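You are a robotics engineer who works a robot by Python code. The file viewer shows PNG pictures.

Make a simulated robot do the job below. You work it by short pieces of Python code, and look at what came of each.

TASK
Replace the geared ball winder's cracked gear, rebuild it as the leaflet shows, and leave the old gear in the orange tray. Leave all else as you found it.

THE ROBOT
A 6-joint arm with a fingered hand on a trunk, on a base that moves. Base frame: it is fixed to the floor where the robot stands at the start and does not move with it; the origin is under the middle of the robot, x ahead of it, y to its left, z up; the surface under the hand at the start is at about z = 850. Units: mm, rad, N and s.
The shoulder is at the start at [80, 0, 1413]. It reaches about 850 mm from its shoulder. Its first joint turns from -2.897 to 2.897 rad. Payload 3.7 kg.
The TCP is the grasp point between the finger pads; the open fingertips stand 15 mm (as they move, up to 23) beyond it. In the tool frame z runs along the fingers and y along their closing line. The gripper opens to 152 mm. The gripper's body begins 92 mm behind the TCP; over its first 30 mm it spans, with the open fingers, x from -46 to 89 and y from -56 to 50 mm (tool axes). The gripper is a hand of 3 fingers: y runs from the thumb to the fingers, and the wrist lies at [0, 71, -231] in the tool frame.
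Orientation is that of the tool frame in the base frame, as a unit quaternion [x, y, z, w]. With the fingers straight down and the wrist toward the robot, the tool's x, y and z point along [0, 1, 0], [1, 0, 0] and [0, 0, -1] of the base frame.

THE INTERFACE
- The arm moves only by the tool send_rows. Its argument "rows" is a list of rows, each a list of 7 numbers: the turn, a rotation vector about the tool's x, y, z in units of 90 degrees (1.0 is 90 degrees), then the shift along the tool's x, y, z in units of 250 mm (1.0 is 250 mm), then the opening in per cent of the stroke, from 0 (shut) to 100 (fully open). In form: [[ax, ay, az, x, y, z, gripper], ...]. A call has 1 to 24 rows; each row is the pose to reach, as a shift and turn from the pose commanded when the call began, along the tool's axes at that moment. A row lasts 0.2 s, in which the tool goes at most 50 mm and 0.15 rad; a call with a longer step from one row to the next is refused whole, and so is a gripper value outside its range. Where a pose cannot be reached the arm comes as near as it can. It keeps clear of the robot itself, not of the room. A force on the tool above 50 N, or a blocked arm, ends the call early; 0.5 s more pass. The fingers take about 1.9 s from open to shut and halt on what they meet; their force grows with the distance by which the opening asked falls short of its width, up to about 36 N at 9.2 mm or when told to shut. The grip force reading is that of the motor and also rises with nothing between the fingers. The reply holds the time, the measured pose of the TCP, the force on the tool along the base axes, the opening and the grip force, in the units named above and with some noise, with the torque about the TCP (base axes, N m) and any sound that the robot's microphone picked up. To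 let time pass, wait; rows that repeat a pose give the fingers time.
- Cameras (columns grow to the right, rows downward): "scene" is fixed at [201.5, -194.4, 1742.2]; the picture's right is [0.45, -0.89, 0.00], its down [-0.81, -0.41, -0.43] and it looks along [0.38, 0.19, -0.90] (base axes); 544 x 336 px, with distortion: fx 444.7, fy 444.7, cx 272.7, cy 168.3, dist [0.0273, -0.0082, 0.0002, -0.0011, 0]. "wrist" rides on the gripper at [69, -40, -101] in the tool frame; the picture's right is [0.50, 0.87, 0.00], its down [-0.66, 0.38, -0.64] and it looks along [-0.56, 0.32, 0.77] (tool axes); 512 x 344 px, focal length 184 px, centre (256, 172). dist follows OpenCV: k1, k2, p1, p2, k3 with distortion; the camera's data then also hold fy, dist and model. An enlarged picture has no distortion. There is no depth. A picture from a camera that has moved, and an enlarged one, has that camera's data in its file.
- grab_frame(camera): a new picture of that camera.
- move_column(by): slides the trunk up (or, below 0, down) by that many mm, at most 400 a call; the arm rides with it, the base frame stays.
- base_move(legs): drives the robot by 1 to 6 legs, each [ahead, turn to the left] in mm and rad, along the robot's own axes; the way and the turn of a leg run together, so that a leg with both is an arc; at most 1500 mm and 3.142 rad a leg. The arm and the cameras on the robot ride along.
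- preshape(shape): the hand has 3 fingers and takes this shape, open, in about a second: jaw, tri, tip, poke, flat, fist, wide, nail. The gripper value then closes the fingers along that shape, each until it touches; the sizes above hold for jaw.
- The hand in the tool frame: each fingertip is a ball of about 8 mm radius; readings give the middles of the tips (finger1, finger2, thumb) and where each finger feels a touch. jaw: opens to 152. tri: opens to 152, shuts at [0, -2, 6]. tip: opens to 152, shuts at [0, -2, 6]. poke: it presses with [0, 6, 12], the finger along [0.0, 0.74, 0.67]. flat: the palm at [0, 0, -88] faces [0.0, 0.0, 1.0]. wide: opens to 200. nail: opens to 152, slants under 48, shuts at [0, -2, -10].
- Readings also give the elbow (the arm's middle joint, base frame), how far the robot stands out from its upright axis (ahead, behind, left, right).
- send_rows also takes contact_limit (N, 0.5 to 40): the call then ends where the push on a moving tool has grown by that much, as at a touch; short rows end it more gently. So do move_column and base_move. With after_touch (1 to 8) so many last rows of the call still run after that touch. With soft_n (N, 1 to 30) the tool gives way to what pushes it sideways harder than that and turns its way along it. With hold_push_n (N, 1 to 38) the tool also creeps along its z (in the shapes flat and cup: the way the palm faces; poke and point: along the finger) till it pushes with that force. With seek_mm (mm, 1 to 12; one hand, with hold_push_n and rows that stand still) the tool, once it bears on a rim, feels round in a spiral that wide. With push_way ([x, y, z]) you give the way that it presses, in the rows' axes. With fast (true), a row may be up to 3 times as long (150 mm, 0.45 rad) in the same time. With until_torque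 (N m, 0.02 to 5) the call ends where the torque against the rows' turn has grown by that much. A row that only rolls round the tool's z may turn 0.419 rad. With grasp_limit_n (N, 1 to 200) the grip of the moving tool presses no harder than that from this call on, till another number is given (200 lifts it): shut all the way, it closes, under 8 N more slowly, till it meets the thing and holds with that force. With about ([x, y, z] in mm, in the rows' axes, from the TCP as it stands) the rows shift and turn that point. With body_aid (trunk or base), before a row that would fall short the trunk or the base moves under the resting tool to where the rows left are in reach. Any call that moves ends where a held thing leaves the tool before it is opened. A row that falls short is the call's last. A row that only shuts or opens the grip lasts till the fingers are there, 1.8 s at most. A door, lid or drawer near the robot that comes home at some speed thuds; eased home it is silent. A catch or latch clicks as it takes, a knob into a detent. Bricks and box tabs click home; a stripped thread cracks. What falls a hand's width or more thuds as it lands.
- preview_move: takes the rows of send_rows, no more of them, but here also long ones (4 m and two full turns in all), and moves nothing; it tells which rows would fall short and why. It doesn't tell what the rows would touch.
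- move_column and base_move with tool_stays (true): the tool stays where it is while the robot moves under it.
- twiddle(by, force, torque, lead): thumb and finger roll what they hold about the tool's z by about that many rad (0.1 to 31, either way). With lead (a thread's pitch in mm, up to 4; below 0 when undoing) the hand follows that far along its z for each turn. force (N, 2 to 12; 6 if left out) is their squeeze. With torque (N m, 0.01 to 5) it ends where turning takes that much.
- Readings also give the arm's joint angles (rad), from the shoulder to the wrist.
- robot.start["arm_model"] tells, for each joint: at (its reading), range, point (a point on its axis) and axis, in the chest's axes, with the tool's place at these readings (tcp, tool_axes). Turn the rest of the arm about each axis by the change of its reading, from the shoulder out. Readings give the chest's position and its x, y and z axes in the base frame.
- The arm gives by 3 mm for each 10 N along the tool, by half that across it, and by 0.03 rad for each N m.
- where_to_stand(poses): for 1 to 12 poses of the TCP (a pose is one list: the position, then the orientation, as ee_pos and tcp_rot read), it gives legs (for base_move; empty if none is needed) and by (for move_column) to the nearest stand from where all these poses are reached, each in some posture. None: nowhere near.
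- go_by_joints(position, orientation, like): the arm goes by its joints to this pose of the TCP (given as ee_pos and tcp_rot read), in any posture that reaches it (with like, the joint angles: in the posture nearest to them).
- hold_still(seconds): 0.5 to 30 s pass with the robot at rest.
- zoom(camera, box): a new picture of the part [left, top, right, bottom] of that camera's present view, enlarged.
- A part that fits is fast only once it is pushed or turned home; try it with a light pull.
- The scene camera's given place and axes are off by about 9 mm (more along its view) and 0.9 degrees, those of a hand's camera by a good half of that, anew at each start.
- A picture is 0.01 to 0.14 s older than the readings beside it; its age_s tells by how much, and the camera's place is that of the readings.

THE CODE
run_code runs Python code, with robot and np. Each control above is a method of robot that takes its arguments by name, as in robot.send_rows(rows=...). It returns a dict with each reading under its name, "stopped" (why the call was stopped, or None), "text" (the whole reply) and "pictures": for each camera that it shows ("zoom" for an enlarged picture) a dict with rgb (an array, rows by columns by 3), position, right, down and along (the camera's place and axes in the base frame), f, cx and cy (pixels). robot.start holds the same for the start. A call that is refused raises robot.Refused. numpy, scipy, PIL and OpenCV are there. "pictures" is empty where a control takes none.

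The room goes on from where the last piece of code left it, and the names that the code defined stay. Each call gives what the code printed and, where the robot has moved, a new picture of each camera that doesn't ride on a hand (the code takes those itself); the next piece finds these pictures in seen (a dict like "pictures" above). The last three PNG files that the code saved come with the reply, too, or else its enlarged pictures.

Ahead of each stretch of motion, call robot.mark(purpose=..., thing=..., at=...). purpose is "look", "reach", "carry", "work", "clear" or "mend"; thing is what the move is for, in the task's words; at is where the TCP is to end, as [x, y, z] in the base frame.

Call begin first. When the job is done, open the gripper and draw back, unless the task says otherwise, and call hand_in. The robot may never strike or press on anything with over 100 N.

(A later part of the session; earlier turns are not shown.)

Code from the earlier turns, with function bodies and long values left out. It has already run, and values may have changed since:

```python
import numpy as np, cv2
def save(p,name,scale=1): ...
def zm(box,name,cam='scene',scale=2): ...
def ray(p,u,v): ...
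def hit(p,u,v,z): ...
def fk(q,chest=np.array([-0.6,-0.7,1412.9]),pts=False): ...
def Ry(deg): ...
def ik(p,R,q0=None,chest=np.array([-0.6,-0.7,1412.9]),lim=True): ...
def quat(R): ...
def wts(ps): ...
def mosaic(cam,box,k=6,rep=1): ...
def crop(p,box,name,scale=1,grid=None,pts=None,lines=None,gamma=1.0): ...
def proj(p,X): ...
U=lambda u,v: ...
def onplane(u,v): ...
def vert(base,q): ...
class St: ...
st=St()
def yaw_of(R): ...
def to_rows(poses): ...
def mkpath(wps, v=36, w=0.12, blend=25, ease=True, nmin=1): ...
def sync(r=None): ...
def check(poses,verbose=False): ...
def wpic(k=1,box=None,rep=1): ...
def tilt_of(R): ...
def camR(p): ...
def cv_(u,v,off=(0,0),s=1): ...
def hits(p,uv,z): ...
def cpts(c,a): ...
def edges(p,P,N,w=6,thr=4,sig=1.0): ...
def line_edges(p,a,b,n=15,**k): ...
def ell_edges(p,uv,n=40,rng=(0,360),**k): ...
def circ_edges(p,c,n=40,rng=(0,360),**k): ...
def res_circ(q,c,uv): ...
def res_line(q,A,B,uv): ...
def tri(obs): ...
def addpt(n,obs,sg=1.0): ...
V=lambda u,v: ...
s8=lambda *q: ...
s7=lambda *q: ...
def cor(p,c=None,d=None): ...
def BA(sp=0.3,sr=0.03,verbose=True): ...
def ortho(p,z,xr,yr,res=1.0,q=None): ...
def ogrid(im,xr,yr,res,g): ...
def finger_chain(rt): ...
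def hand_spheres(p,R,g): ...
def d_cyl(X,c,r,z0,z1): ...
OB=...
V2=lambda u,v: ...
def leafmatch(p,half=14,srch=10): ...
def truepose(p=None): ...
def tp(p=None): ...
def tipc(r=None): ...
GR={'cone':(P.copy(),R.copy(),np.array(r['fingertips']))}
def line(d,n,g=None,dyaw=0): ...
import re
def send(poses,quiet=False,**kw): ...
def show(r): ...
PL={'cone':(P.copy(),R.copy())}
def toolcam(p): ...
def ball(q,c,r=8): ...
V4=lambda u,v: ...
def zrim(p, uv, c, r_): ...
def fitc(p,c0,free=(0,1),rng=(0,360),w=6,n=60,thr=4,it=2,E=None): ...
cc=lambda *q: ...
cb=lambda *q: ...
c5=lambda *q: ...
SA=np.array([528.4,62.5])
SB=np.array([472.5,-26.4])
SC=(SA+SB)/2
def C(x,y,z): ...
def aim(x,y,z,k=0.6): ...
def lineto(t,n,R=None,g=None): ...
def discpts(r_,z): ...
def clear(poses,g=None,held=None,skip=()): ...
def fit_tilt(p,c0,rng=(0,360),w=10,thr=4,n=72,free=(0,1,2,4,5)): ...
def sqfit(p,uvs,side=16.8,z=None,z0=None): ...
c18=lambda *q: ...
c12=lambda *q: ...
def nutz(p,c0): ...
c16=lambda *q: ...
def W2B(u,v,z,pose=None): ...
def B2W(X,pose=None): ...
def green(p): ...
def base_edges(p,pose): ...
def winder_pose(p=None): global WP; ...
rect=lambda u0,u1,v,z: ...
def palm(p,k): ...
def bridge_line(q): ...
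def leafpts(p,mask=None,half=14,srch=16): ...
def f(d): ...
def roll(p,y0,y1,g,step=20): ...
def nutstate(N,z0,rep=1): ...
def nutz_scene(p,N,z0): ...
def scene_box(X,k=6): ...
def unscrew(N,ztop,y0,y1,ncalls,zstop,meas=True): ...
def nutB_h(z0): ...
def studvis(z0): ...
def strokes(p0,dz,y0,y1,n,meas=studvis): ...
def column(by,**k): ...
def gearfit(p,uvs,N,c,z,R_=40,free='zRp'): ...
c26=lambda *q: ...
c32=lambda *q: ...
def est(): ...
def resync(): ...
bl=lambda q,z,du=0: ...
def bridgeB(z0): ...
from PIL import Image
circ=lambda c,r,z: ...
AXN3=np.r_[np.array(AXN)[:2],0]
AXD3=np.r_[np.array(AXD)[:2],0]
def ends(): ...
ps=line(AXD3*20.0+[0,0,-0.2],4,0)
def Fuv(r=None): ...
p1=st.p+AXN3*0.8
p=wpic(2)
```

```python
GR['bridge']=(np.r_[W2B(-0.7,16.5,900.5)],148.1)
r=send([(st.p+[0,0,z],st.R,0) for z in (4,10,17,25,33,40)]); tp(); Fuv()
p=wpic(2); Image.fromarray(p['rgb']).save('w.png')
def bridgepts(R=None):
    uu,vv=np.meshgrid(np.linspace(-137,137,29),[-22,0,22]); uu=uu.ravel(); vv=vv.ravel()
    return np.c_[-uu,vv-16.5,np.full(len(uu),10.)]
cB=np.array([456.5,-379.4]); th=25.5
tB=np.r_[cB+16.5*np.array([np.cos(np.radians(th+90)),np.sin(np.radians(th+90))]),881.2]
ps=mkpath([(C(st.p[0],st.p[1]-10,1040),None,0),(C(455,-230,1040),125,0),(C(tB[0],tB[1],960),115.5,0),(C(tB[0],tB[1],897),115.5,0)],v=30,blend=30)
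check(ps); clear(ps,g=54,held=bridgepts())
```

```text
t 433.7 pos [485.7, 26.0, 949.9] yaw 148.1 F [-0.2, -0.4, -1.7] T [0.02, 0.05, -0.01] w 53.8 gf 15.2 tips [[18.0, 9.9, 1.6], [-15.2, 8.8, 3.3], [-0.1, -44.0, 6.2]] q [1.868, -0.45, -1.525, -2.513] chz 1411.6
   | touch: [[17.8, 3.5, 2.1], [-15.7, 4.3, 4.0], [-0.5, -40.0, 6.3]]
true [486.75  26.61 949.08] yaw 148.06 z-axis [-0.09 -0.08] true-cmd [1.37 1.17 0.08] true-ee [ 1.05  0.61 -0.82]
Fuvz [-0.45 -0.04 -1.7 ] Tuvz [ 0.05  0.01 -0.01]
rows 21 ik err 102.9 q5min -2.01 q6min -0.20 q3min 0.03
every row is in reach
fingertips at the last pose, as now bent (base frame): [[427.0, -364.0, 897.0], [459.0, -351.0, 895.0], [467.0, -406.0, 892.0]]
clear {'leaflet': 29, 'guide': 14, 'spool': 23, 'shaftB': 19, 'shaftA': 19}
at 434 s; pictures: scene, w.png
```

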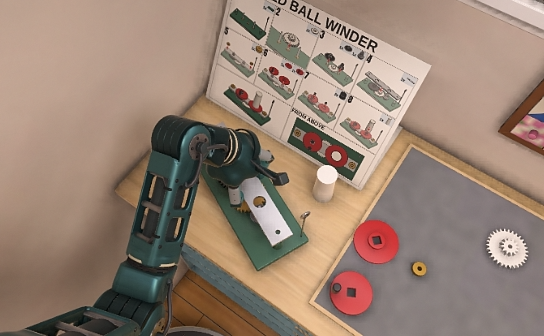

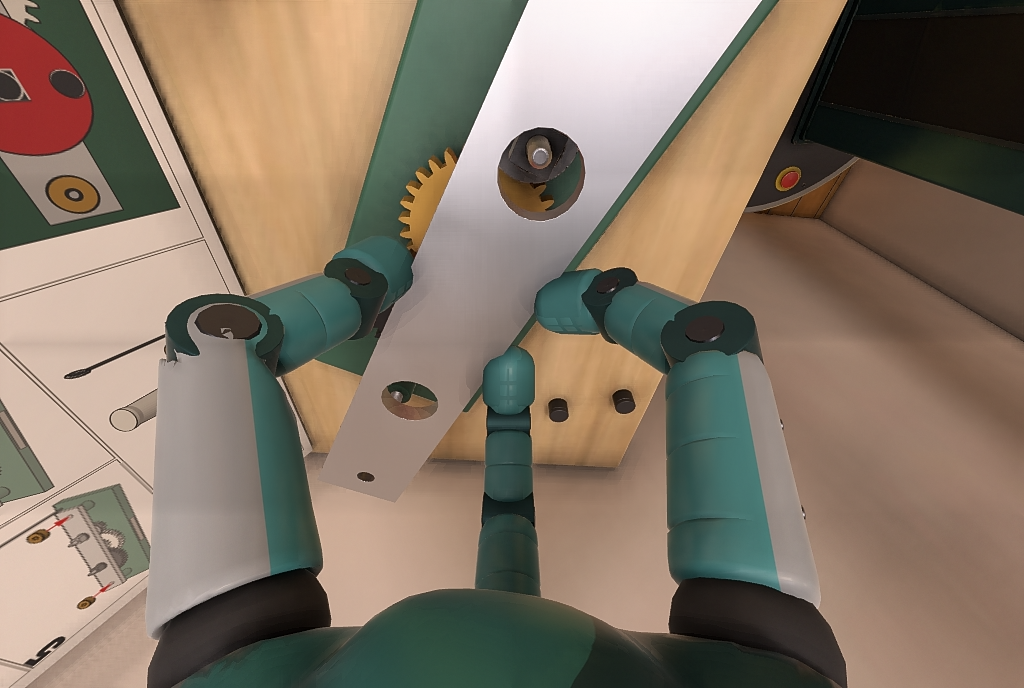

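```python
ps=mkpath([(C(st.p[0]-8,st.p[1]+4,1045),None,0),(C(450,-230,1045),128,0),(C(tB[0],tB[1],960),115.5,0),(C(tB[0],tB[1],897),115.5,0)],v=30,blend=26)
check(ps,True); clear(ps,g=54,held=bridgepts()); print(PL)
```

```text
[484.26  25.88 960.89] 148 [-0.06  1.12  0.    0.03  0.04 -2.01  0.06] 52.8
[481.73  26.85 987.65] 148 [-0.06  1.14  0.    0.03  0.04 -2.01  0.07] 68.2
[ 478.92   27.93 1017.39] 148 [-0.06  1.17  0.    0.03  0.05 -2.01  0.08] 88.0
[ 476.02   20.52 1038.92] 147 [-0.05  1.19  0.    0.03  0.04 -2.01  0.08] 104.0
[ 472.96   -2.6  1045.3 ] 146 [ 0.01  1.2   0.    0.03  0.02 -2.01  0.05] 110.9
[ 469.82  -32.32 1045.3 ] 143 [ 0.08  1.19  0.    0.03 -0.   -2.01  0.  ] 112.3
[ 466.68  -62.04 1045.3 ] 141 [ 0.16  1.19  0.    0.03 -0.02 -2.01 -0.05] 111.9
[ 463.55  -91.76 1045.3 ] 139 [ 0.23  1.2   0.    0.03 -0.05 -2.01 -0.09] 109.7
[ 460.41 -121.48 1045.3 ] 136 [ 0.3   1.2   0.    0.03 -0.07 -2.01 -0.14] 105.6
[ 457.27 -151.21 1045.3 ] 134 [ 0.37  1.21  0.    0.03 -0.09 -2.01 -0.17] 99.9
[ 454.13 -180.93 1045.3 ] 132 [ 0.44  1.22  0.    0.03 -0.11 -2.01 -0.21] 92.5
[ 451.06 -210.55 1044.94] 130 [ 0.5   1.23  0.    0.03 -0.13 -2.01 -0.23] 83.4
[ 449.19 -238.41 1038.29] 127 [ 0.56  1.24  0.    0.03 -0.14 -2.01 -0.24] 69.2
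[ 448.75 -264.15 1024.03] 125 [ 0.6   1.24  0.    0.03 -0.14 -2.01 -0.23] 49.6
[ 448.64 -289.42 1008.07] 123 [ 0.64  1.23  0.    0.03 -0.14 -2.01 -0.21] 29.0
[ 448.52 -314.68  992.1 ] 120 [ 0.68  1.23  0.    0.03 -0.13 -1.99 -0.2 ] 12.1
[ 448.41 -339.95  976.14] 118 [ 0.72  1.17  0.    0.12 -0.13 -1.98 -0.2 ] 0.0
[ 448.32 -358.99  956.75] 116 [ 0.75  1.1   0.    0.24 -0.13 -1.98 -0.2 ] 11.6
[ 448.3  -365.01  930.17] 115 [ 0.76  1.06  0.    0.24 -0.13 -1.9  -0.19] 20.6
[ 448.3  -365.01  906.27] 115 [ 0.76  1.02  0.    0.24 -0.13 -1.84 -0.19] 27.0
[ 448.3  -365.01  897.3 ] 115 [ 0.76  1.01  0.    0.24 -0.13 -1.82 -0.18] 29.5
rows 21 ik err 112.3 q5min -2.01 q6min -0.24 q3min 0.03
every row is in reach
fingertips at the last pose, as now bent (base frame): [[427.0, -364.0, 897.0], [459.0, -351.0, 895.0], [467.0, -406.0, 892.0]]
clear {'leaflet': 29, 'guide': 21, 'spool': 23, 'shaftB': 20, 'shaftA': 20}
{'cone': (array([ 585.76, -116.87,  933.92]), array([[-0.71, -0.71, -0.  ],
       [-0.71,  0.71, -0.  ],
       [ 0.  , -0.  , -1.  ]])), 'capA': (array([454.32, 179.79, 863.85]), array([[-0.26, -0.97, -0.  ],
       [-0.97,  0.26, -0.  ],
       [ 0.  ,  0.  , -1.  ]])), 'capB': (array([401.93, 172.52, 864.56]), array([[-0.21, -0.98, -0.  ],
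       [-0.98,  0.21,  0.  ],
       [-0.  ,  0.  , -1.  ]])), 'crank': (array([ 419.04, -250.93,  873.82]), array([[-0.94, -0.34,  0.  ],
       [-0.34,  0.94, -0.  ],
       [-0.  , -0.  , -1.  ]])), 'spool': (array([ 534.28, -253.99,  864.57]), array([[-0.86, -0.51, -0.  ],
       [-0.51,  0.86, -0.  ],
       [ 0.  ,  0.  , -1.  ]])), 'nutA': (array([ 519.12, -349.49,  873.77]), array([[-0.92, -0.39,  0.  ],
       [-0.39,  0.92, -0.  ],
       [-0.  , -0.  , -1.  ]])), 'nutB': (array([ 393.9 , -409.21,  874.36]), array([[-0.98, -0.17,  0.  ],
       [-0.17,  0.98,  0.  ],
       [-0.  ,  0.  , -1.  ]]))}
at 434 s; pictures: scene
```

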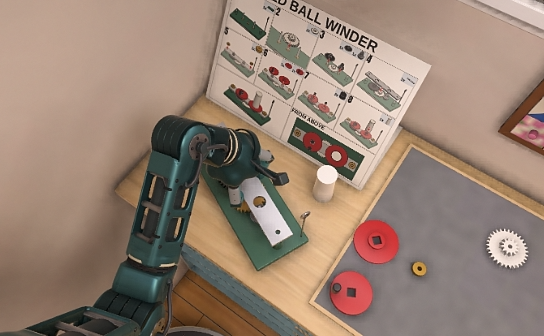

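```python
import types
used=set()
for n,f in list(globals().items()):
    if isinstance(f,types.FunctionType) and f.__globals__ is globals():
        def names(co):
            s=set(co.co_names)
            for c in co.co_consts:
                if isinstance(c,types.CodeType): s|=names(c)
            return s
        used|={x for x in names(f.__code__) if x in globals() and not callable(globals()[x]) and not isinstance(globals()[x],types.ModuleType)}
print(sorted(used)); print(robot.start['arm_model'])
```

```text
['AX', 'AXD3', 'AXN3', 'BIAS', 'CAL', 'LM', 'NA', 'NB', 'NOM', 'OB', 'OBS', 'POSE', 'PRI', 'PT', 'Q0', 'R', 'R0', 'RCN', 'RD', 'REF', 'REFP', 'RNG', 'SIG', 'SM0', 'T0', 'WP', 'a', 'ax', 'c0', 'full', 'idx', 'lc', 'ln', 'nn', 'p', 'q', 'r', 'r_', 'robot', 'st', 'x']
{'at': [0.6744, 0.84858, 0.0, 0.62483, -0.45937, -2.0101, -0.75677], 'range': [[-2.86234, 2.86234], [-1.15192, 2.16421], [0.0, 0.0], [0.03491, 2.56563], [-2.86234, 2.86234], [-2.00713, 0.95993], [-3.00197, 3.00197]], 'point': [[80.0, 0.2, 98.3], [80.0, 0.2, 0.1], [140.0, -47.8, -67.6], [298.1, -174.2, -199.2], [360.5, -224.1, -242.3], [498.9, -334.7, -259.5], [453.9, -334.7, -313.2]], 'axis': [[0.0, -0.0001, -1.0], [-0.6244, -0.7811, 0.0001], [0.0, 0.0, 0.0], [-0.6244, -0.7811, 0.0001], [0.7774, -0.6214, -0.0971], [-0.526, -0.727, 0.4414], [-0.6427, -0.0001, -0.7661]], 'slides': [False, False, False, False, False, False, False], 'tcp': [428.2, -334.8, -490.1], 'tool_axes': [[0.0, 1.0, -0.0001], [1.0, 0.0, 0.0001], [0.0001, -0.0001, -1.0]]}
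at 434 s; pictures: none, as the robot has not moved
```

```python
R0=np.array(robot.start['arm_model']['tool_axes']).T
u_,_,vt_=np.linalg.svd(R0); R0=u_@vt_
print(fk(np.array(st.r['joint angles']),np.array(st.r['chest position'])), st.r['ee_pos'])
check(ps)
r=send(ps); tp(); Fuv()
p=wpic(2); q=cor(p)
crop(p,[0,0,1024,688],'w.png',1,lines=[proj(q,circ((519.1,-349.5),13.2,871.7)),proj(q,circ((393.5,-409.2),13.2,871.7))])
```

```text
(array([485.33,  24.83, 950.57]), array([[-0.53, -0.85,  0.  ],
       [-0.85,  0.53, -0.  ],
       [ 0.  , -0.  , -1.  ]])) [485.7, 26.0, 949.9]
rows 21 ik err 0.0 q5min -1.84 q6min -2.85 q3min 1.24
every row is in reach
fingertips at the last pose, as now bent (base frame): [[427.0, -364.0, 897.0], [459.0, -351.0, 895.0], [467.0, -406.0, 892.0]]
t 438.4 pos [447.2, -364.0, 901.4] yaw 115.7 F [0.0, 0.0, -2.5] T [0.06, 0.06, 0.01] w 53.3 gf 15.1 tips [[17.5, 10.0, 1.6], [-15.2, 8.8, 3.3], [-0.1, -44.0, 6.2]] q [1.255, -0.288, -1.091, -2.697] chz 1411.6
   | touch: [[18.1, 4.2, 2.1], [-16.1, 3.6, 3.8], [-0.4, -39.7, 4.9]]
true [ 447.56 -363.21  898.36] yaw 115.59 z-axis [-0.26  0.05] true-cmd [-0.74  1.8   1.06] true-ee [ 0.36  0.79 -3.04]
Fuvz [ 0.   0.  -2.5] Tuvz [ 0.08 -0.02  0.01]
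at 438 s; pictures: scene, w.png
```

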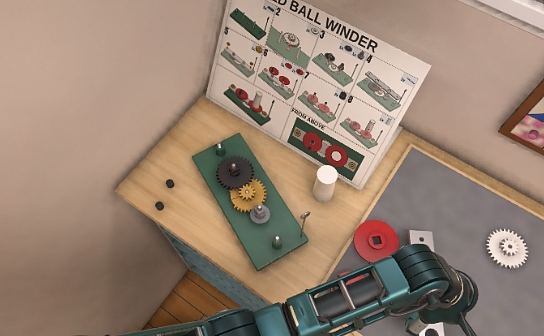

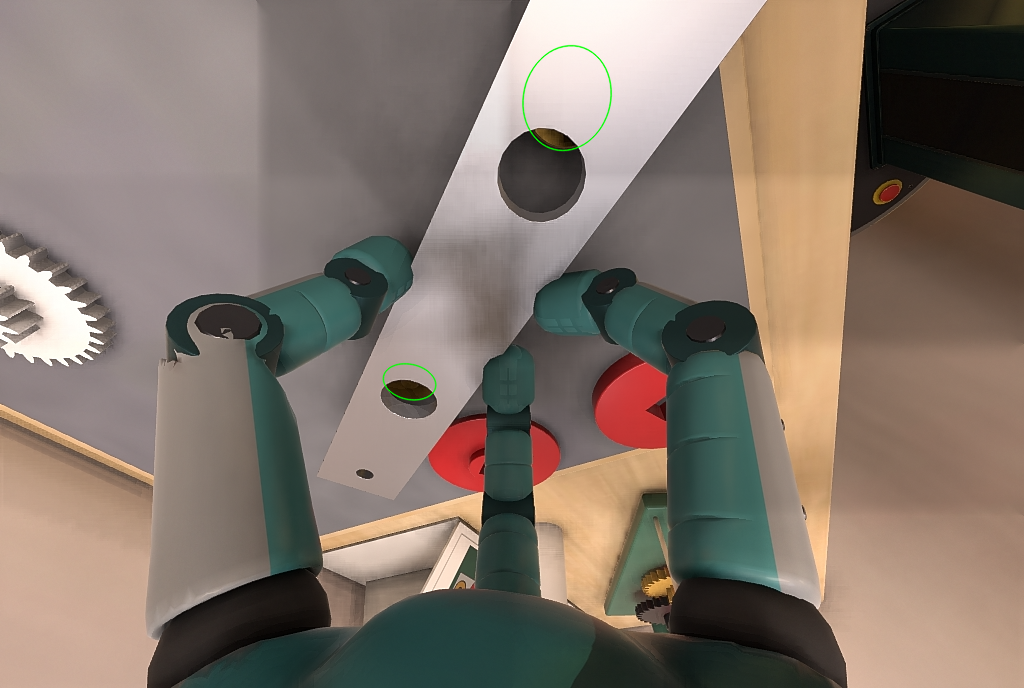

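```python
t=aim(tB[0],tB[1],877)
ps=lineto(np.r_[t[:2],st.p[2]-9],1)
ps+=[(np.r_[t[:2],z],st.R,0) for z in np.arange(st.p[2]-12,876,-2.5)]
r=send(ps,contact_limit=3); tp(); Fuv()
p=wpic(2); q=cor(p)
crop(p,[0,0,1024,688],'w.png',1,lines=[proj(q,circ((519.1,-349.5),13.2,871.7)),proj(q,circ((393.5,-409.2),13.2,871.7))])
G1=mosaic('scene',[185,125,315,275],k=6,rep=2); Image.fromarray(G1['rgb']).save('s.png')
```

```text
t 440.2 pos [450.1, -367.3, 883.0] yaw 115.7 F [-0.2, 0.2, -0.6] T [0.0, 0.1, 0.03] w 54.1 gf 14.9 tips [[17.5, 10.0, 1.6], [-16.1, 9.1, 2.6], [-0.1, -44.0, 6.2]] q [1.166, -0.302, -1.016, -2.672] chz 1411.6
   | touch: [[17.0, 4.1, 1.8], [-14.9, 4.1, 4.2], [0.1, -40.2, 5.8]]
   | stopped in row 5: the force on the tool changed by as much as was asked; the commanded pose now lies on the row's line, as far along as the tool got
true [ 449.88 -365.72  881.33] yaw 115.60 z-axis [-0.24 -0.07] true-cmd [ 0.48  0.07 -1.72] true-ee [-0.22  1.58 -1.67]
Fuvz [ 0.06  0.28 -0.6 ] Tuvz [0.09 0.05 0.03]
at 441 s; pictures: scene, w.png, s.png
```

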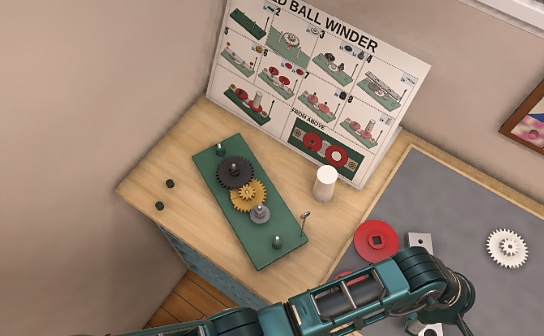

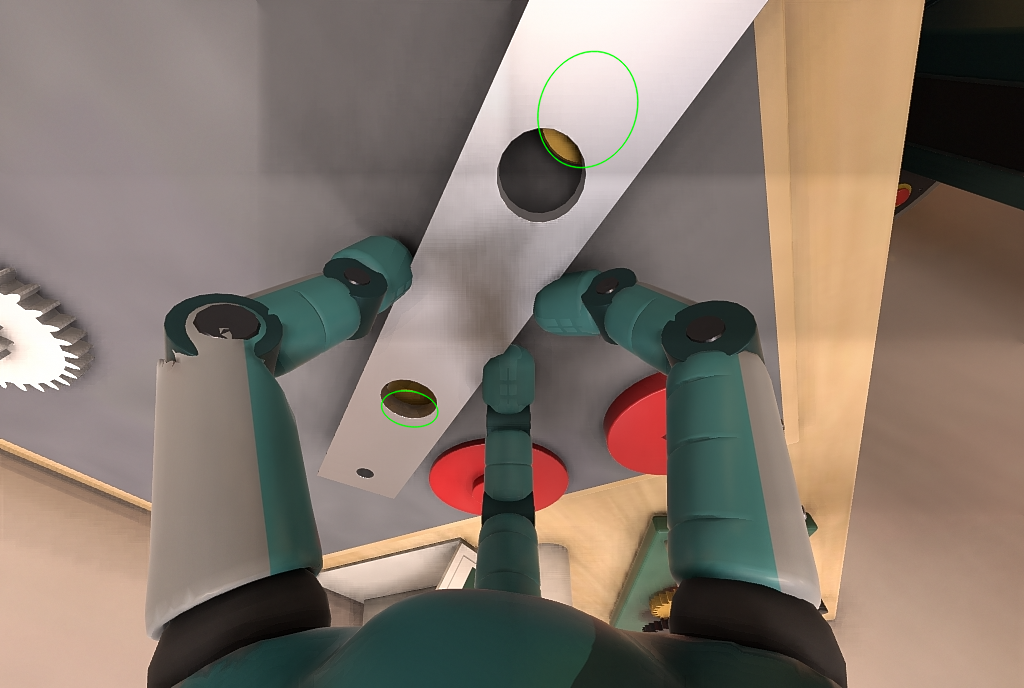

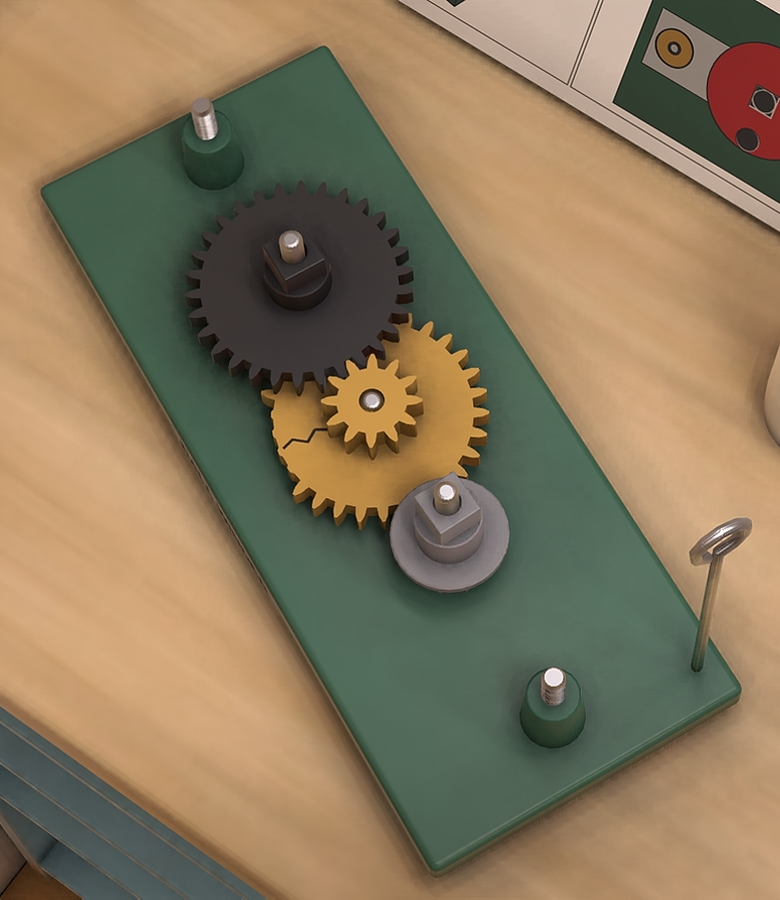

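```python
PL['bridge']=(est().copy(),st.R.copy()); print(PL['bridge'][0])
S_=mosaic('scene',[100,0,544,336],k=3); q=cor(S_)
def topview(q,x0,x1,y0,y1,z,s=1.0,name='t.png',marks=()):
    ys=np.arange(y1,y0,-1/s); xs=np.arange(x1,x0,-1/s); Y,X=np.meshgrid(ys,xs)
    uv=proj(q,np.c_[X.ravel(),Y.ravel(),np.full(X.size,z)]).astype(np.float32)
    im=cv2.remap(q['rgb'],uv[:,0].reshape(X.shape),uv[:,1].reshape(X.shape),cv2.INTER_CUBIC)
    for x in range(int(np.ceil(x0/50))*50,int(x1),50):
        Y_=int((x1-x)*s); cv2.line(im,(0,Y_),(10,Y_),(0,255,255)); cv2.putText(im,str(x),(12,Y_+4),0,0.4,(0,255,255))
    for y in range(int(np.ceil(y0/50))*50,int(y1),50):
        X_=int((y1-y)*s); cv2.line(im,(X_,0),(X_,10),(0,255,255)); cv2.putText(im,str(y),(X_-14,22),0,0.4,(0,255,255))
    for (x,y,r_) in marks: cv2.circle(im,(int((y1-y)*s),int((x1-x)*s)),int(r_*s),(0,255,0),1,cv2.LINE_AA)
    Image.fromarray(im).save(name)
topview(q,280,780,-560,300,851,1.3,marks=[(415,105,40),(385,-335,21)])
```

```text
[ 450.51 -366.26  881.66]
at 441 s; pictures: t.png
```

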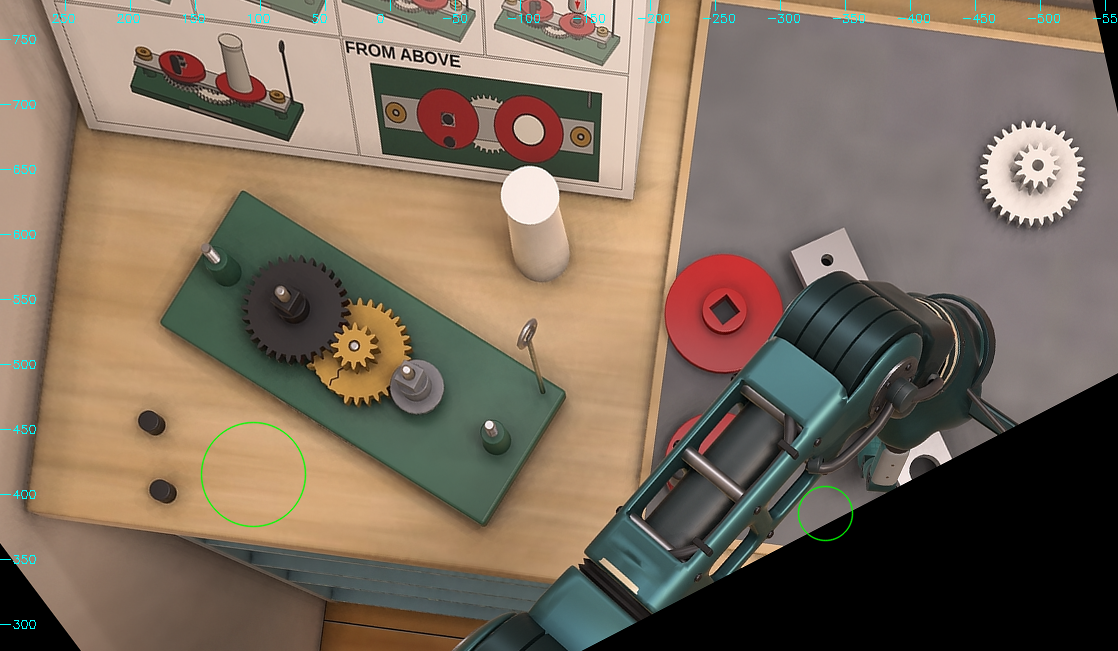

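```python
q=cor(G1)
crop(G1,[370,450,530,610],'a.png',6,grid=20,gamma=0.8,lines=[proj(q,circ(SB,21,887.8)),proj(q,circ(SB,11.5,900.5)),proj(q,circ(SB,4,923))])
crop(G1,[170,165,430,410],'b.png',4,grid=20,gamma=0.55,lines=[proj(q,circ(SA,39.7,887.8)),proj(q,circ(SA,11.5,900.5)),proj(q,circ(SA,4,923))])
crop(G1,[250,295,510,545],'c.png',4,grid=20,gamma=0.9,lines=[proj(q,circ(SC,39.7,878.5)),proj(q,circ(SC,17.3,888.5))])
```

```text
at 441 s; pictures: a.png, b.png, c.png
```

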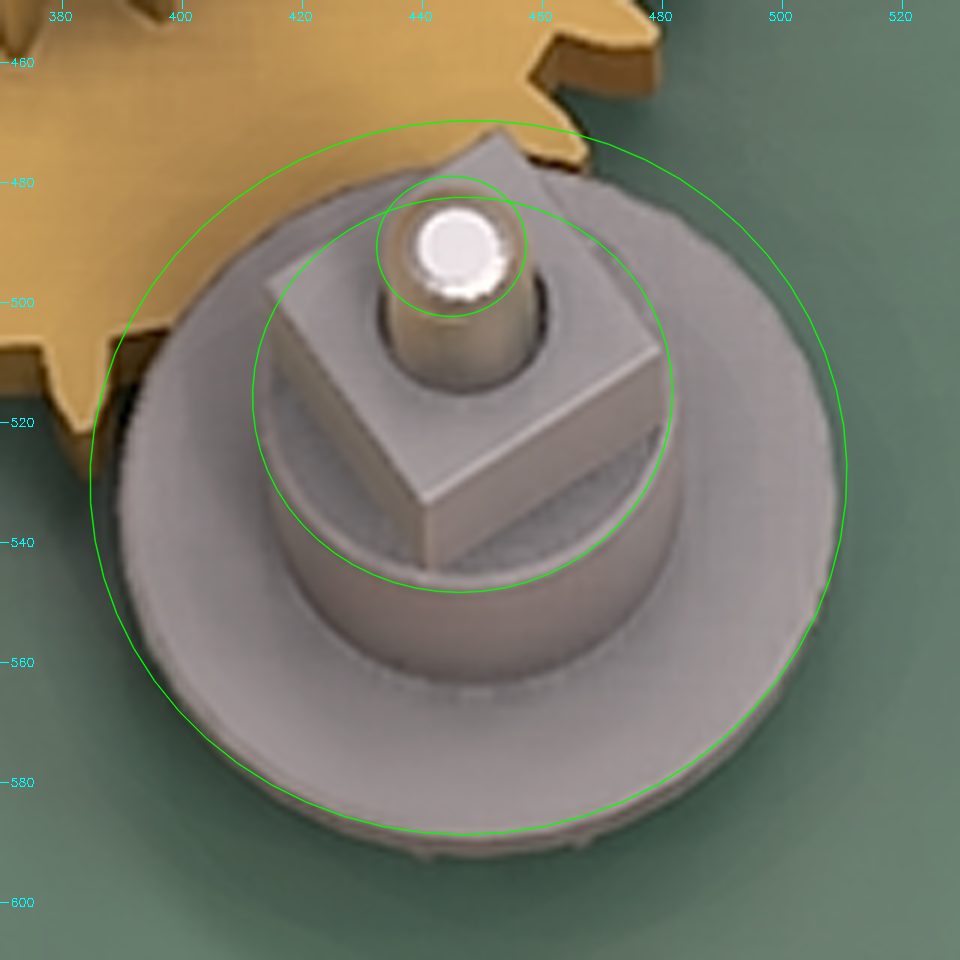

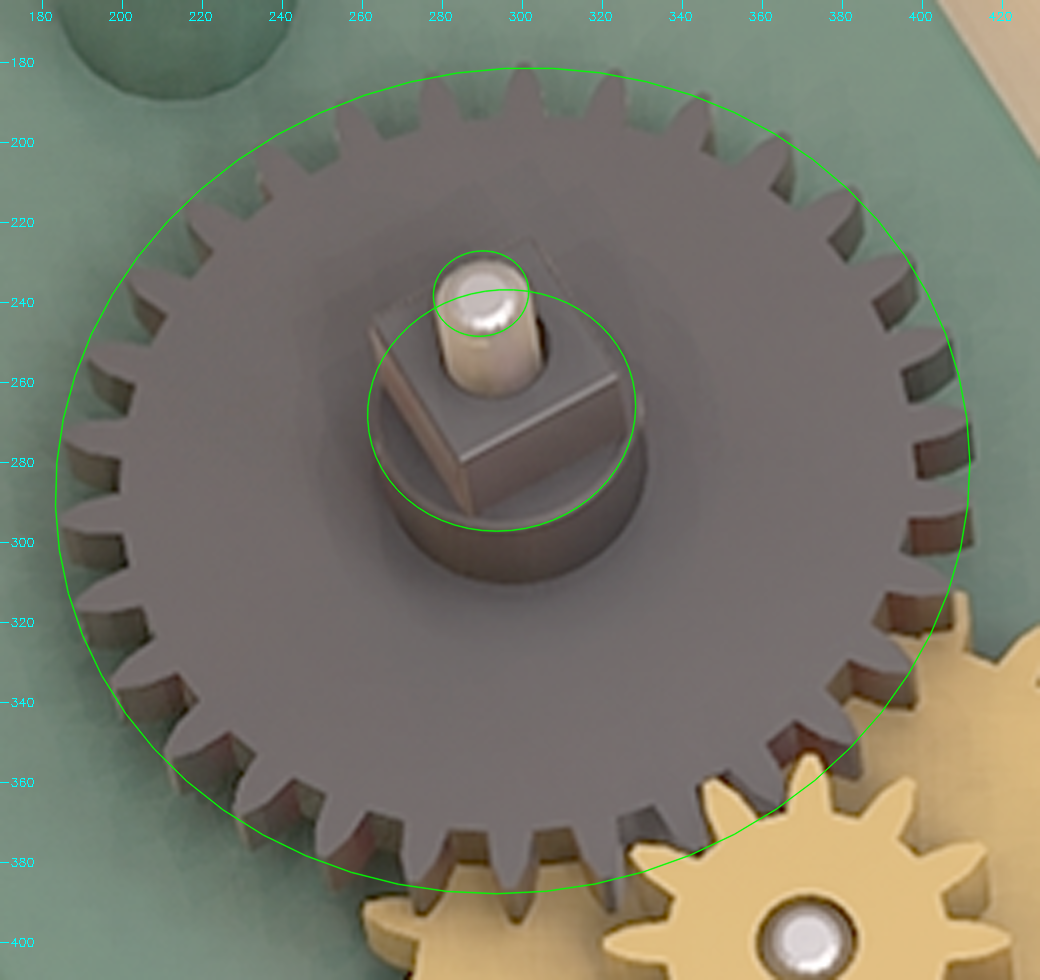

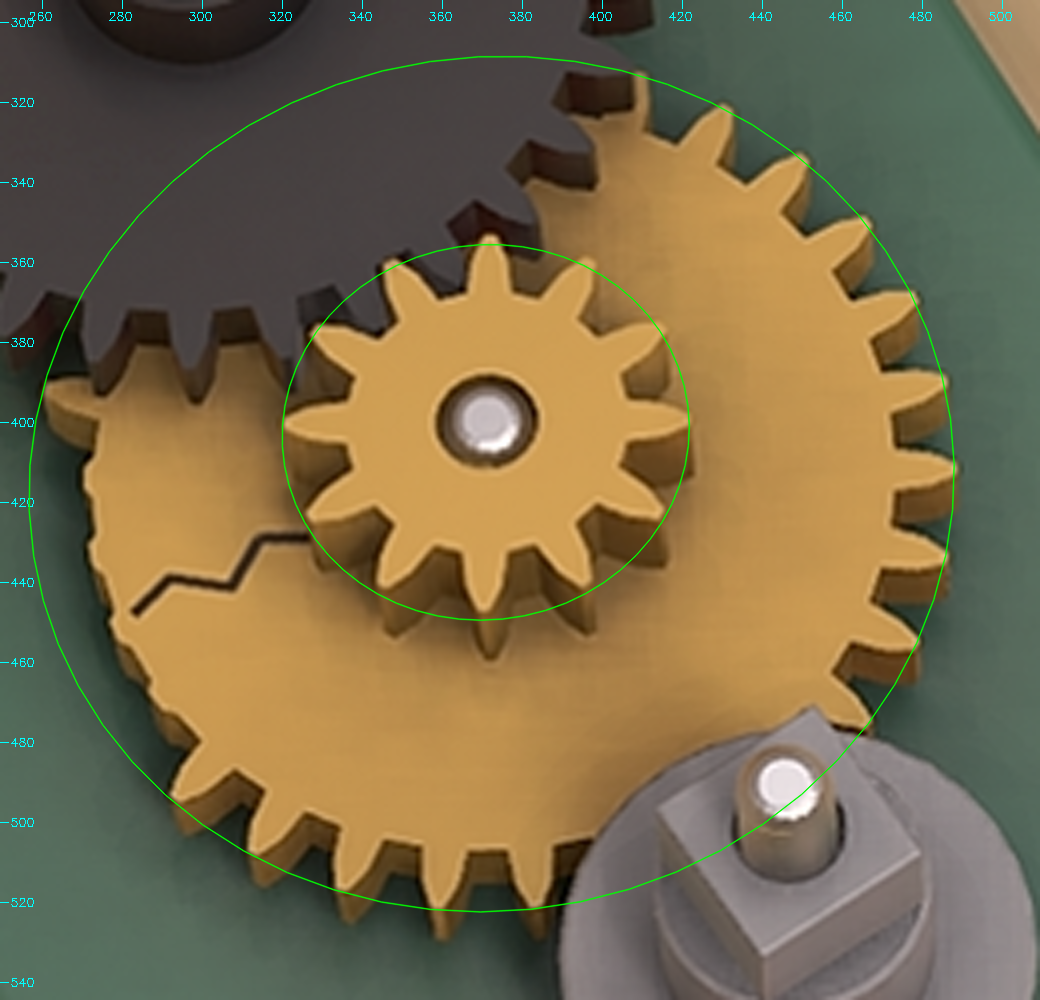

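```python
def un(pts,l,t,s): return (np.array(pts,float)+0.5)/s-0.5+[l,t]
print('flange',fitc(G1,[*SB,882.5,20],free=(2,3),w=6,thr=2,n=60))
print('sqB',sqfit(G1,un([(265,288),(500,128),(662,348),(426,502)],370,450,6),z=911.7))
print('sqA',sqfit(G1,un([(369,330),(529,238),(620,373),(461,460)],170,165,4),z=911.7))
tipsA=un([(64,437),(63,518),(77,604),(109,684),(168,754),(237,815),(324,858),(416,886),(514,890),(342,106),(429,75),(524,64),(617,70),(706,93),(786,133),(858,188),(915,258),(949,337),(969,423),(968,509),(947,589),(908,669),(88,352),(130,279),(190,208),(260,149)],170,165,4)
print('A',gearfit(G1,tipsA,30,SA,887.8,free='xyRp'))
tipsP=un([(489,234),(591,259),(664,329),(690,419),(663,511),(588,583),(484,611),(381,585),(307,517),(283,424),(313,327),(388,259)],250,295,4)
print('pin',gearfit(G1,tipsP,12,SC,890,R_=17.5,free='zRp'))
tipsW=un([(638,72),(726,104),(804,154),(868,217),(917,295),(947,379),(957,467),(947,557),(918,641),(870,720),(542,902),(440,907),(342,887),(251,847),(173,793),(43,387)],250,295,4)
print('wheel',gearfit(G1,tipsW,30,SC,878.5,free='zRp'))
for z in (866.5,868,870):
    X=hits(cor(G1),un([(427,862),(583,851)],370,450,6),z); print(z,np.hypot(*(X[:,:2]-SB).T),np.degrees(np.arctan2(X[:,1]-SB[1],X[:,0]-SB[0]))%30)
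print('sleeveB top',fitc(G1,[*SB,901,11.5],free=(2,3),rng=(150,270),w=4,thr=2))
```

```text
flange (array([472.5 , -26.4 , 883.81,  19.98]), 58, 0.7960270023472455)
sqB (array([472.91, -26.59,  15.45,  62.89]), 0.5411807219416005)
sqA (array([528.72,  62.32,  15.38,  60.27]), 1.042537848415975)
A (array([528.78,  62.27, 887.8 ,  39.62,   4.58]), 0.6432435685623987)
pin (array([500.45,  18.05, 890.51,  17.28,  27.95]), 0.564800921667775)
wheel (array([500.45,  18.05, 879.47,  39.78,  10.1 ]), 0.7096217540529698)
866.5 [15.58 15.92] [17.52 19.92]
868 [16.08 16.4 ] [18.   19.35]
870 [16.74 17.06] [18.61 18.63]
sleeveB top (array([472.5 , -26.4 , 898.42,  10.71]), 20, 0.2241420514070893)
at 441 s; pictures: none, as the robot has not moved
```

```python
print({k:(np.round(v[0],1),v[1] if np.isscalar(v[1]) else round(yaw_of(v[1]),1)) for k,v in GR.items()})
print(OB.keys())
resync()
for yw in (115,125,135):
    ps=mkpath([(st.p+[0,0,60],None,86),(C(455,-290,1040),120,70),(C(*SB,1040),yw,46),(C(*SB,901),yw,42)],v=36,blend=30)
    check(ps); clear(ps,skip=('spool','shaftB','bigA','crankh'))
```

```text
{'cone': (array([472.6, -26.6, 989. ]), np.float64(139.9)), 'capA': (array([527.8,  62.1, 925.8]), np.float64(144.0)), 'capB': (array([473.6, -27.2, 925.5]), np.float64(144.9)), 'crank': (array([528.5,  61.6, 914.9]), np.float64(148.1)), 'spool': (array([472.1, -27.3, 901. ]), np.float64(144.8)), 'nutA': (array([564.8, 118.5, 934.5]), np.float64(-179.9)), 'nutB': (array([437.7, -85.7, 936.4]), np.float64(104.0)), 'bridge': (array([486.1,  26.3, 900.5]), 148.1)}
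dict_keys(['leaflet', 'wall', 'guide', 'cone', 'crankh', 'spool', 'shaftB', 'shaftA', 'bigA'])
rows 18 ik err 0.0 q5min -1.96 q6min -2.79 q3min 1.22
every row is in reach
fingertips at the last pose, as now bent (base frame): [[451.0, -25.0, 900.0], [482.0, -12.0, 898.0], [490.0, -67.0, 895.0]]
clear {'guide': 25, 'shaftA': 34}
rows 18 ik err 0.0 q5min -1.90 q6min -2.79 q3min 1.22
every row is in reach
fingertips at the last pose, as now bent (base frame): [[451.0, -28.0, 900.0], [479.0, -10.0, 898.0], [497.0, -63.0, 895.0]]
clear {'guide': 17, 'shaftA': 35}
rows 18 ik err 0.0 q5min -1.84 q6min -2.80 q3min 1.22
every row is in reach
fingertips at the last pose, as now bent (base frame): [[452.0, -31.0, 900.0], [476.0, -9.0, 898.0], [503.0, -58.0, 895.0]]
clear {'guide': 5, 'shaftA': 39}
at 441 s; pictures: scene
```

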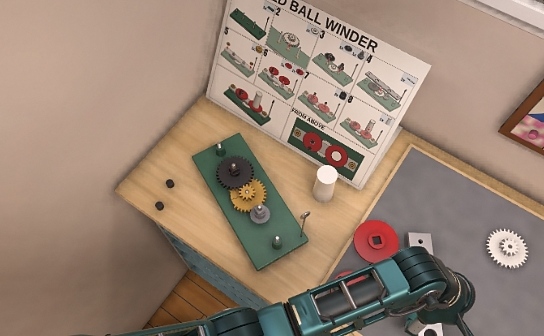

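```python
robot.mark(purpose='clear',thing='bridge plate',at=[450,-366,940])
r=send([(st.p,st.R,84)],quiet=True)
PB0=wpic(2)
robot.mark(purpose='reach',thing='small gear',at=[*SB,901])
ps=mkpath([(st.p+[0,0,60],None,84),(C(455,-290,1040),118,66),(C(*SB,1040),118,46),(C(*SB,935),118,42)],v=38,blend=30)
r=send(ps); tp()
p=wpic(2); q=cor(p)
crop(p,[0,0,1024,688],'w.png',1,lines=[proj(q,circ(SB,20,883.8)),proj(q,circ(SB,11.5,900.5)),proj(q,circ(SB,4,923))])
```

```text
t 446.2 pos [470.8, -27.8, 934.5] yaw 118.1 F [-0.2, -0.8, -0.6] T [0.01, -0.01, -0.02] w 42.5 gf 0.0 tips [[26.0, 15.0, 6.5], [-26.4, 14.9, 6.6], [-0.6, -29.0, 5.4]] q [1.792, -0.637, -1.672, -2.143] chz 1412.8
true [471.79 -26.51 934.17] yaw 118.06 z-axis [0.09 0.17] true-cmd [ 0.39  0.39 -1.13] true-ee [ 0.99  1.29 -0.33]
at 446 s; pictures: scene, w.png
```

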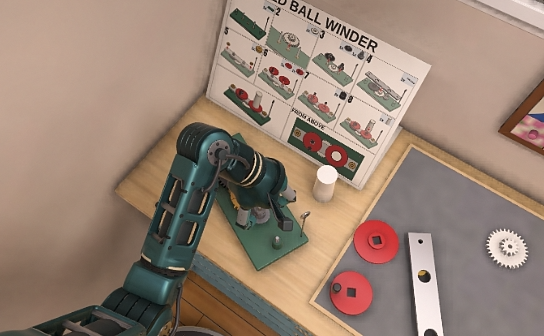

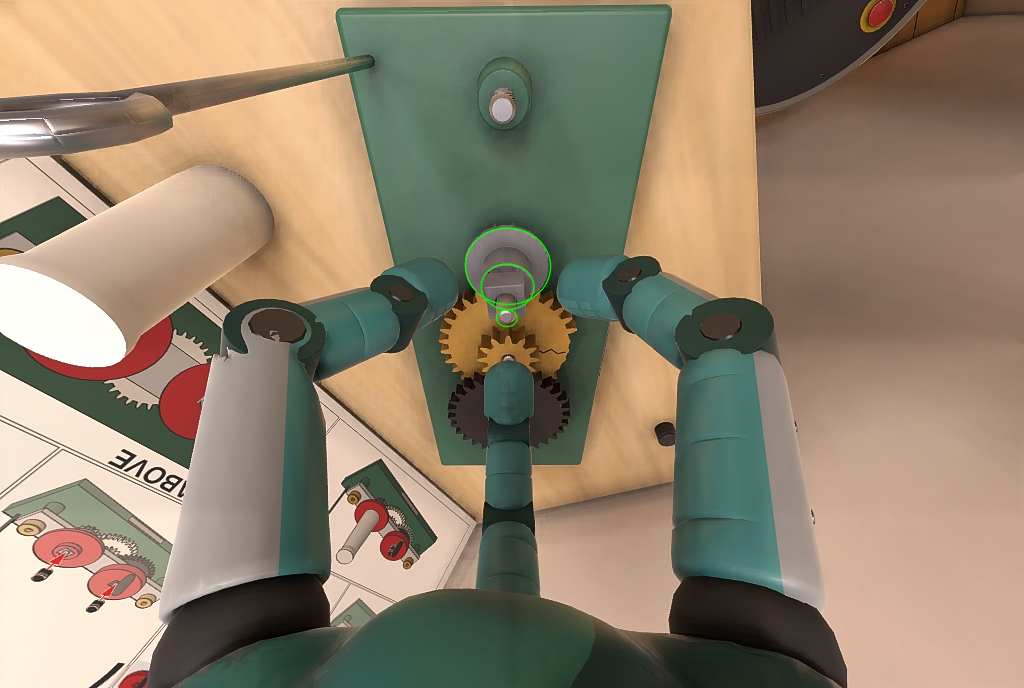

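```python
t=aim(SB[0]+0.2,SB[1]-0.1,900.8)
ps=mkpath([(t,None,34)],v=14); ps=[(a_,b_,34) for a_,b_,c_ in ps]
ps+=[(t,st.R,34),(t,st.R,0),(t,st.R,0),(t,st.R,0)]
r=send(ps,grasp_limit_n=9); tp(); Fuv()
p=wpic(2); q=cor(p)
crop(p,[300,150,724,500],'w.png',2,lines=[proj(q,circ(SB,20,883.8)),proj(q,circ(SB,11.5,900.5)),proj(q,circ(SB,4,923))])
```

```text
t 448.6 pos [472.0, -27.7, 903.1] yaw 118.1 F [0.9, -0.4, -0.3] T [0.04, -0.02, 0.0] w 17.0 gf 6.4 tips [[14.6, 8.2, 6.4], [-15.5, 8.5, 6.2], [0.1, -17.0, 6.1]] q [1.7, -0.635, -1.578, -2.072] chz 1412.8
   | mean force: [0.07, -0.25, 0.2]
   | touch: [[9.9, 4.2, 5.8], [-9.9, 6.0, 6.2], [0.7, -11.1, 5.9]]
true [472.97 -25.96 901.03] yaw 118.07 z-axis [0.09 0.14] true-cmd [ 0.94  0.97 -0.56] true-ee [ 0.97  1.74 -2.07]
Fuvz [-0.17 -0.19  0.2 ] Tuvz [ 0.   -0.04  0.  ]
at 449 s; pictures: scene, w.png
```

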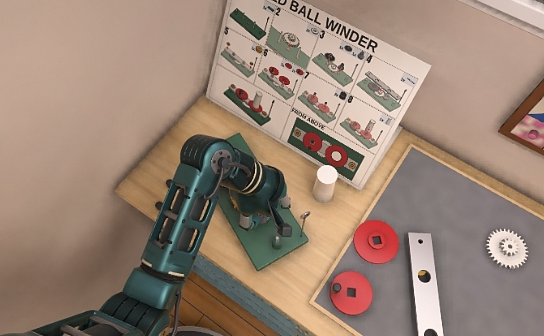

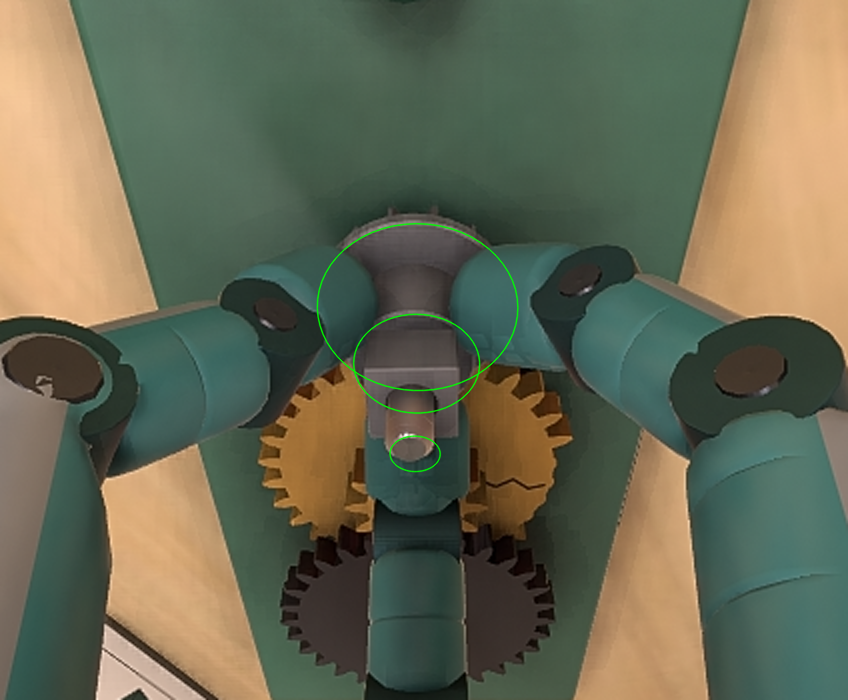

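```python
GR['small']=(est().copy(),118.1); REF_small=wpic(4,[192,100,320,200])
robot.mark(purpose='carry',thing='small gear',at=[397,25,882])
p0=st.p.copy()
r=send([(p0+[0,0,z],st.R,0) for z in (3,8,14,22,32,43,54,64)]); tp(); Fuv()
p=wpic(2); q=cor(p)
crop(p,[300,150,724,500],'w.png',2,lines=[proj(q,circ(SB,4,922))])
s=scene_box(np.r_[SB,900],4); Image.fromarray(s['rgb']).save('s.png')
```

```text
t 450.7 pos [472.1, -25.4, 966.4] yaw 118.1 F [-0.1, -1.2, -0.6] T [-0.02, 0.0, 0.03] w 17.6 gf 6.5 tips [[14.1, 9.0, 4.9], [-15.5, 8.5, 6.2], [0.1, -17.0, 6.1]] q [1.868, -0.649, -1.761, -2.206] chz 1412.8
   | touch: [[8.8, 4.9, 5.8], [-10.2, 5.6, 5.6], [0.9, -11.4, 5.7]]
true [471.67 -26.64 965.11] yaw 118.10 z-axis [0.06 0.14] true-cmd [-0.36  0.29 -0.49] true-ee [-0.43 -1.24 -1.29]
Fuvz [-1.07 -0.55 -0.6 ] Tuvz [-0.01  0.02  0.03]
at 451 s; pictures: scene, w.png, s.png
```

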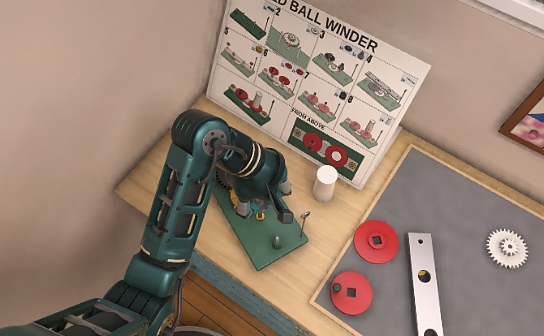

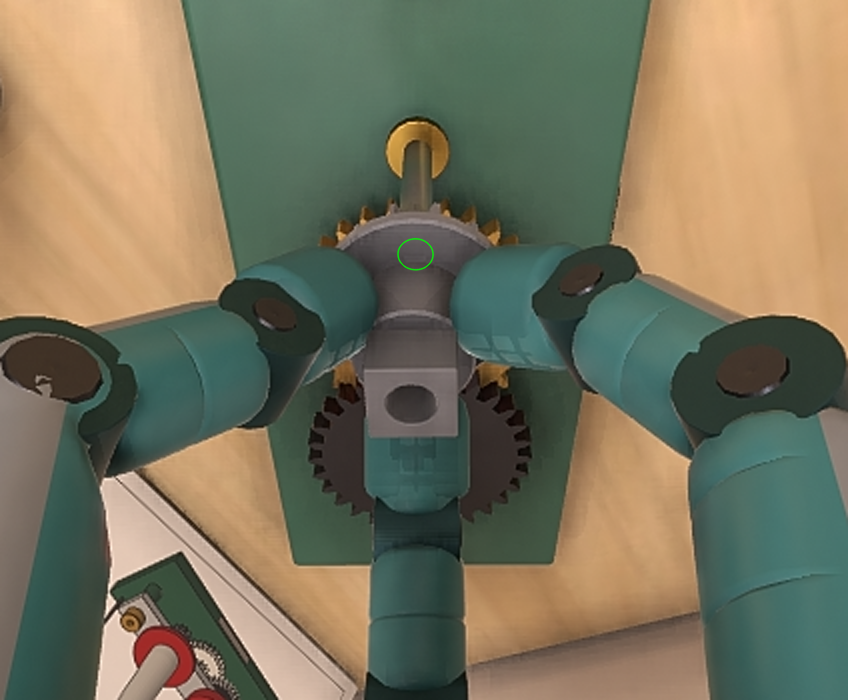

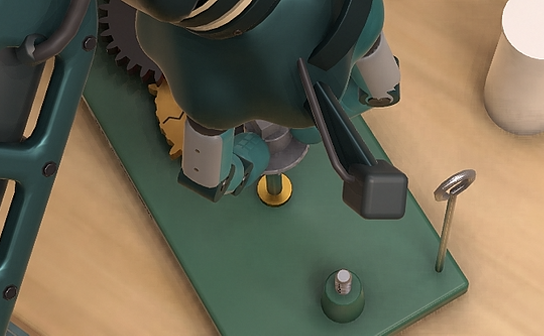

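```python
yw=132
ps=mkpath([(C(440,-5,965),122,0),(C(397,25,950),yw,0),(C(397,25,892),yw,0)],v=30,blend=20)
check(ps); clear(ps,g=17,held=discpts(20,31) if False else None,skip=('shaftB',))
r=send(ps,quiet=True)
t=aim(397,25,876)
r=send([(np.r_[t[:2],z],st.R,0) for z in np.arange(st.p[2]-3,875,-2.5)],contact_limit=2.5); tp(); Fuv()
p=wpic(2); q=cor(p)
crop(p,[0,0,1024,688],'w.png',1)
```

```text
rows 7 ik err 0.0 q5min -1.78 q6min -2.25 q3min 1.90
every row is in reach
fingertips at the last pose, as now bent (base frame): [[380.0, 21.0, 888.0], [400.0, 42.0, 887.0], [407.0, 12.0, 887.0]]
clear {'guide': 41}
t 454.4 pos [394.4, 24.2, 882.9] yaw 131.9 F [0.2, -0.4, 1.6] T [0.05, -0.03, -0.02] w 16.8 gf 8.8 tips [[14.9, 7.5, 5.2], [-15.5, 8.5, 6.2], [0.3, -16.2, 6.3]] q [1.916, -0.618, -1.531, -2.107] chz 1412.8
   | touch: [[10.5, 5.1, 4.8], [-9.7, 5.7, 6.5], [1.4, -11.2, 6.0]]
   | stopped in row 6: the force on the tool changed by as much as was asked; the commanded pose now lies on the row's line, as far along as the tool got
true [395.35  25.88 880.58] yaw 131.93 z-axis [-0.15 -0.04] true-cmd [-0.43  1.93 -2.34] true-ee [ 0.95  1.68 -2.32]
Fuvz [-0.23 -0.38  1.6 ] Tuvz [ 0.   -0.06 -0.02]
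at 454 s; pictures: scene, w.png
```

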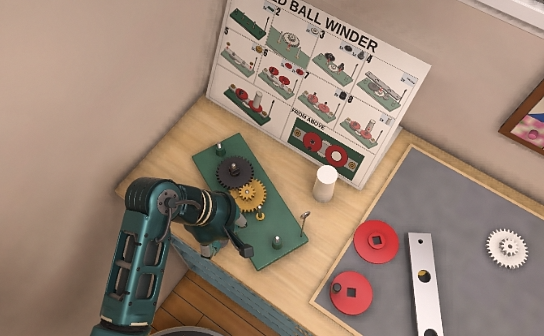

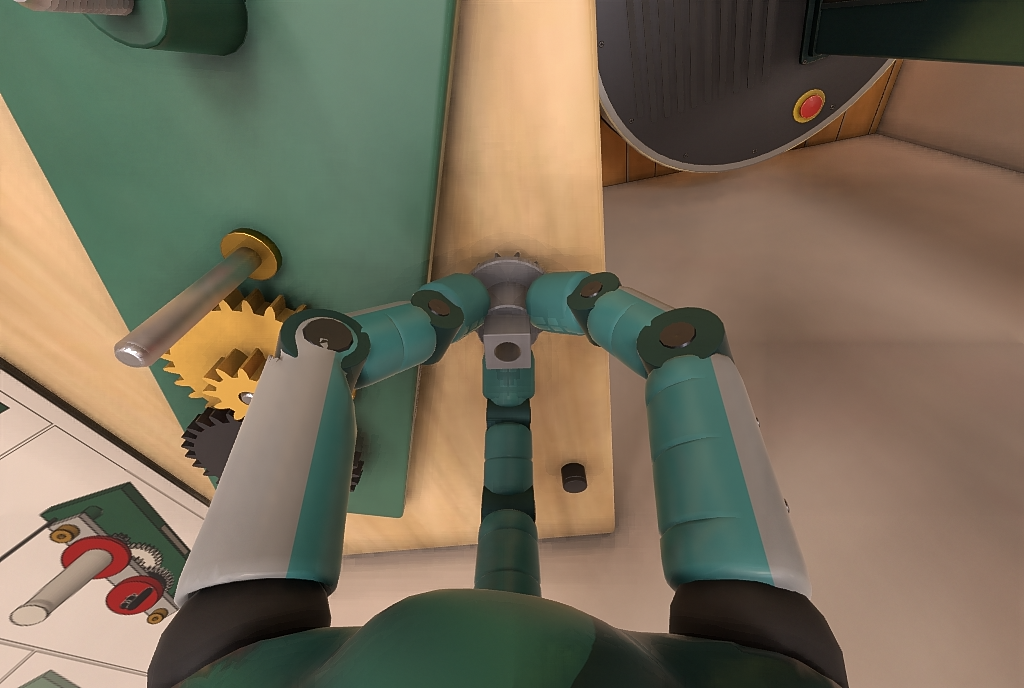

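```python
PL['small']=(est().copy(),st.R.copy()); OB['smallP']=lambda X:np.minimum(d_cyl(X,PL['small'][0][:2],20,850,864),d_cyl(X,PL['small'][0][:2],11.5,850,893))
OB['shaftB']=lambda X:d_cyl(X,SB,4,860,923)
robot.mark(purpose='clear',thing='small gear',at=[396,25,950])
r=send([(st.p,st.R,36)],quiet=True)
robot.mark(purpose='reach',thing='big black gear',at=[*SA,904])
ps=mkpath([(st.p+[0,0,75],None,36),(C(*SA,962),135,36),(C(*SA,932),135,36)],v=32,blend=20)
clear(ps); r=send(ps); tp()
p=wpic(2); q=cor(p)
crop(p,[300,100,724,450],'w.png',2,gamma=0.7,lines=[proj(q,circ(SA,39.7,887.8)),proj(q,circ(SA,11.5,900.5)),proj(q,circ(SA,4,922))])
```

```text
clear {'shaftB': 24, 'shaftA': 12, 'bigA': 30, 'smallP': 5}
t 458.0 pos [527.7, 62.1, 929.9] yaw 135.0 F [-0.5, -0.6, 0.4] T [-0.01, -0.01, 0.0] w 34.4 gf 0.1 tips [[22.9, 13.5, 5.6], [-22.6, 12.2, 5.5], [0.0, -26.2, 4.9]] q [1.546, -0.595, -1.534, -2.176] chz 1412.8
true [529.1   62.52 930.78] yaw 134.99 z-axis [0.16 0.09] true-cmd [ 1.8   0.52 -1.52] true-ee [1.4  0.42 0.88]
at 458 s; pictures: scene, w.png
```

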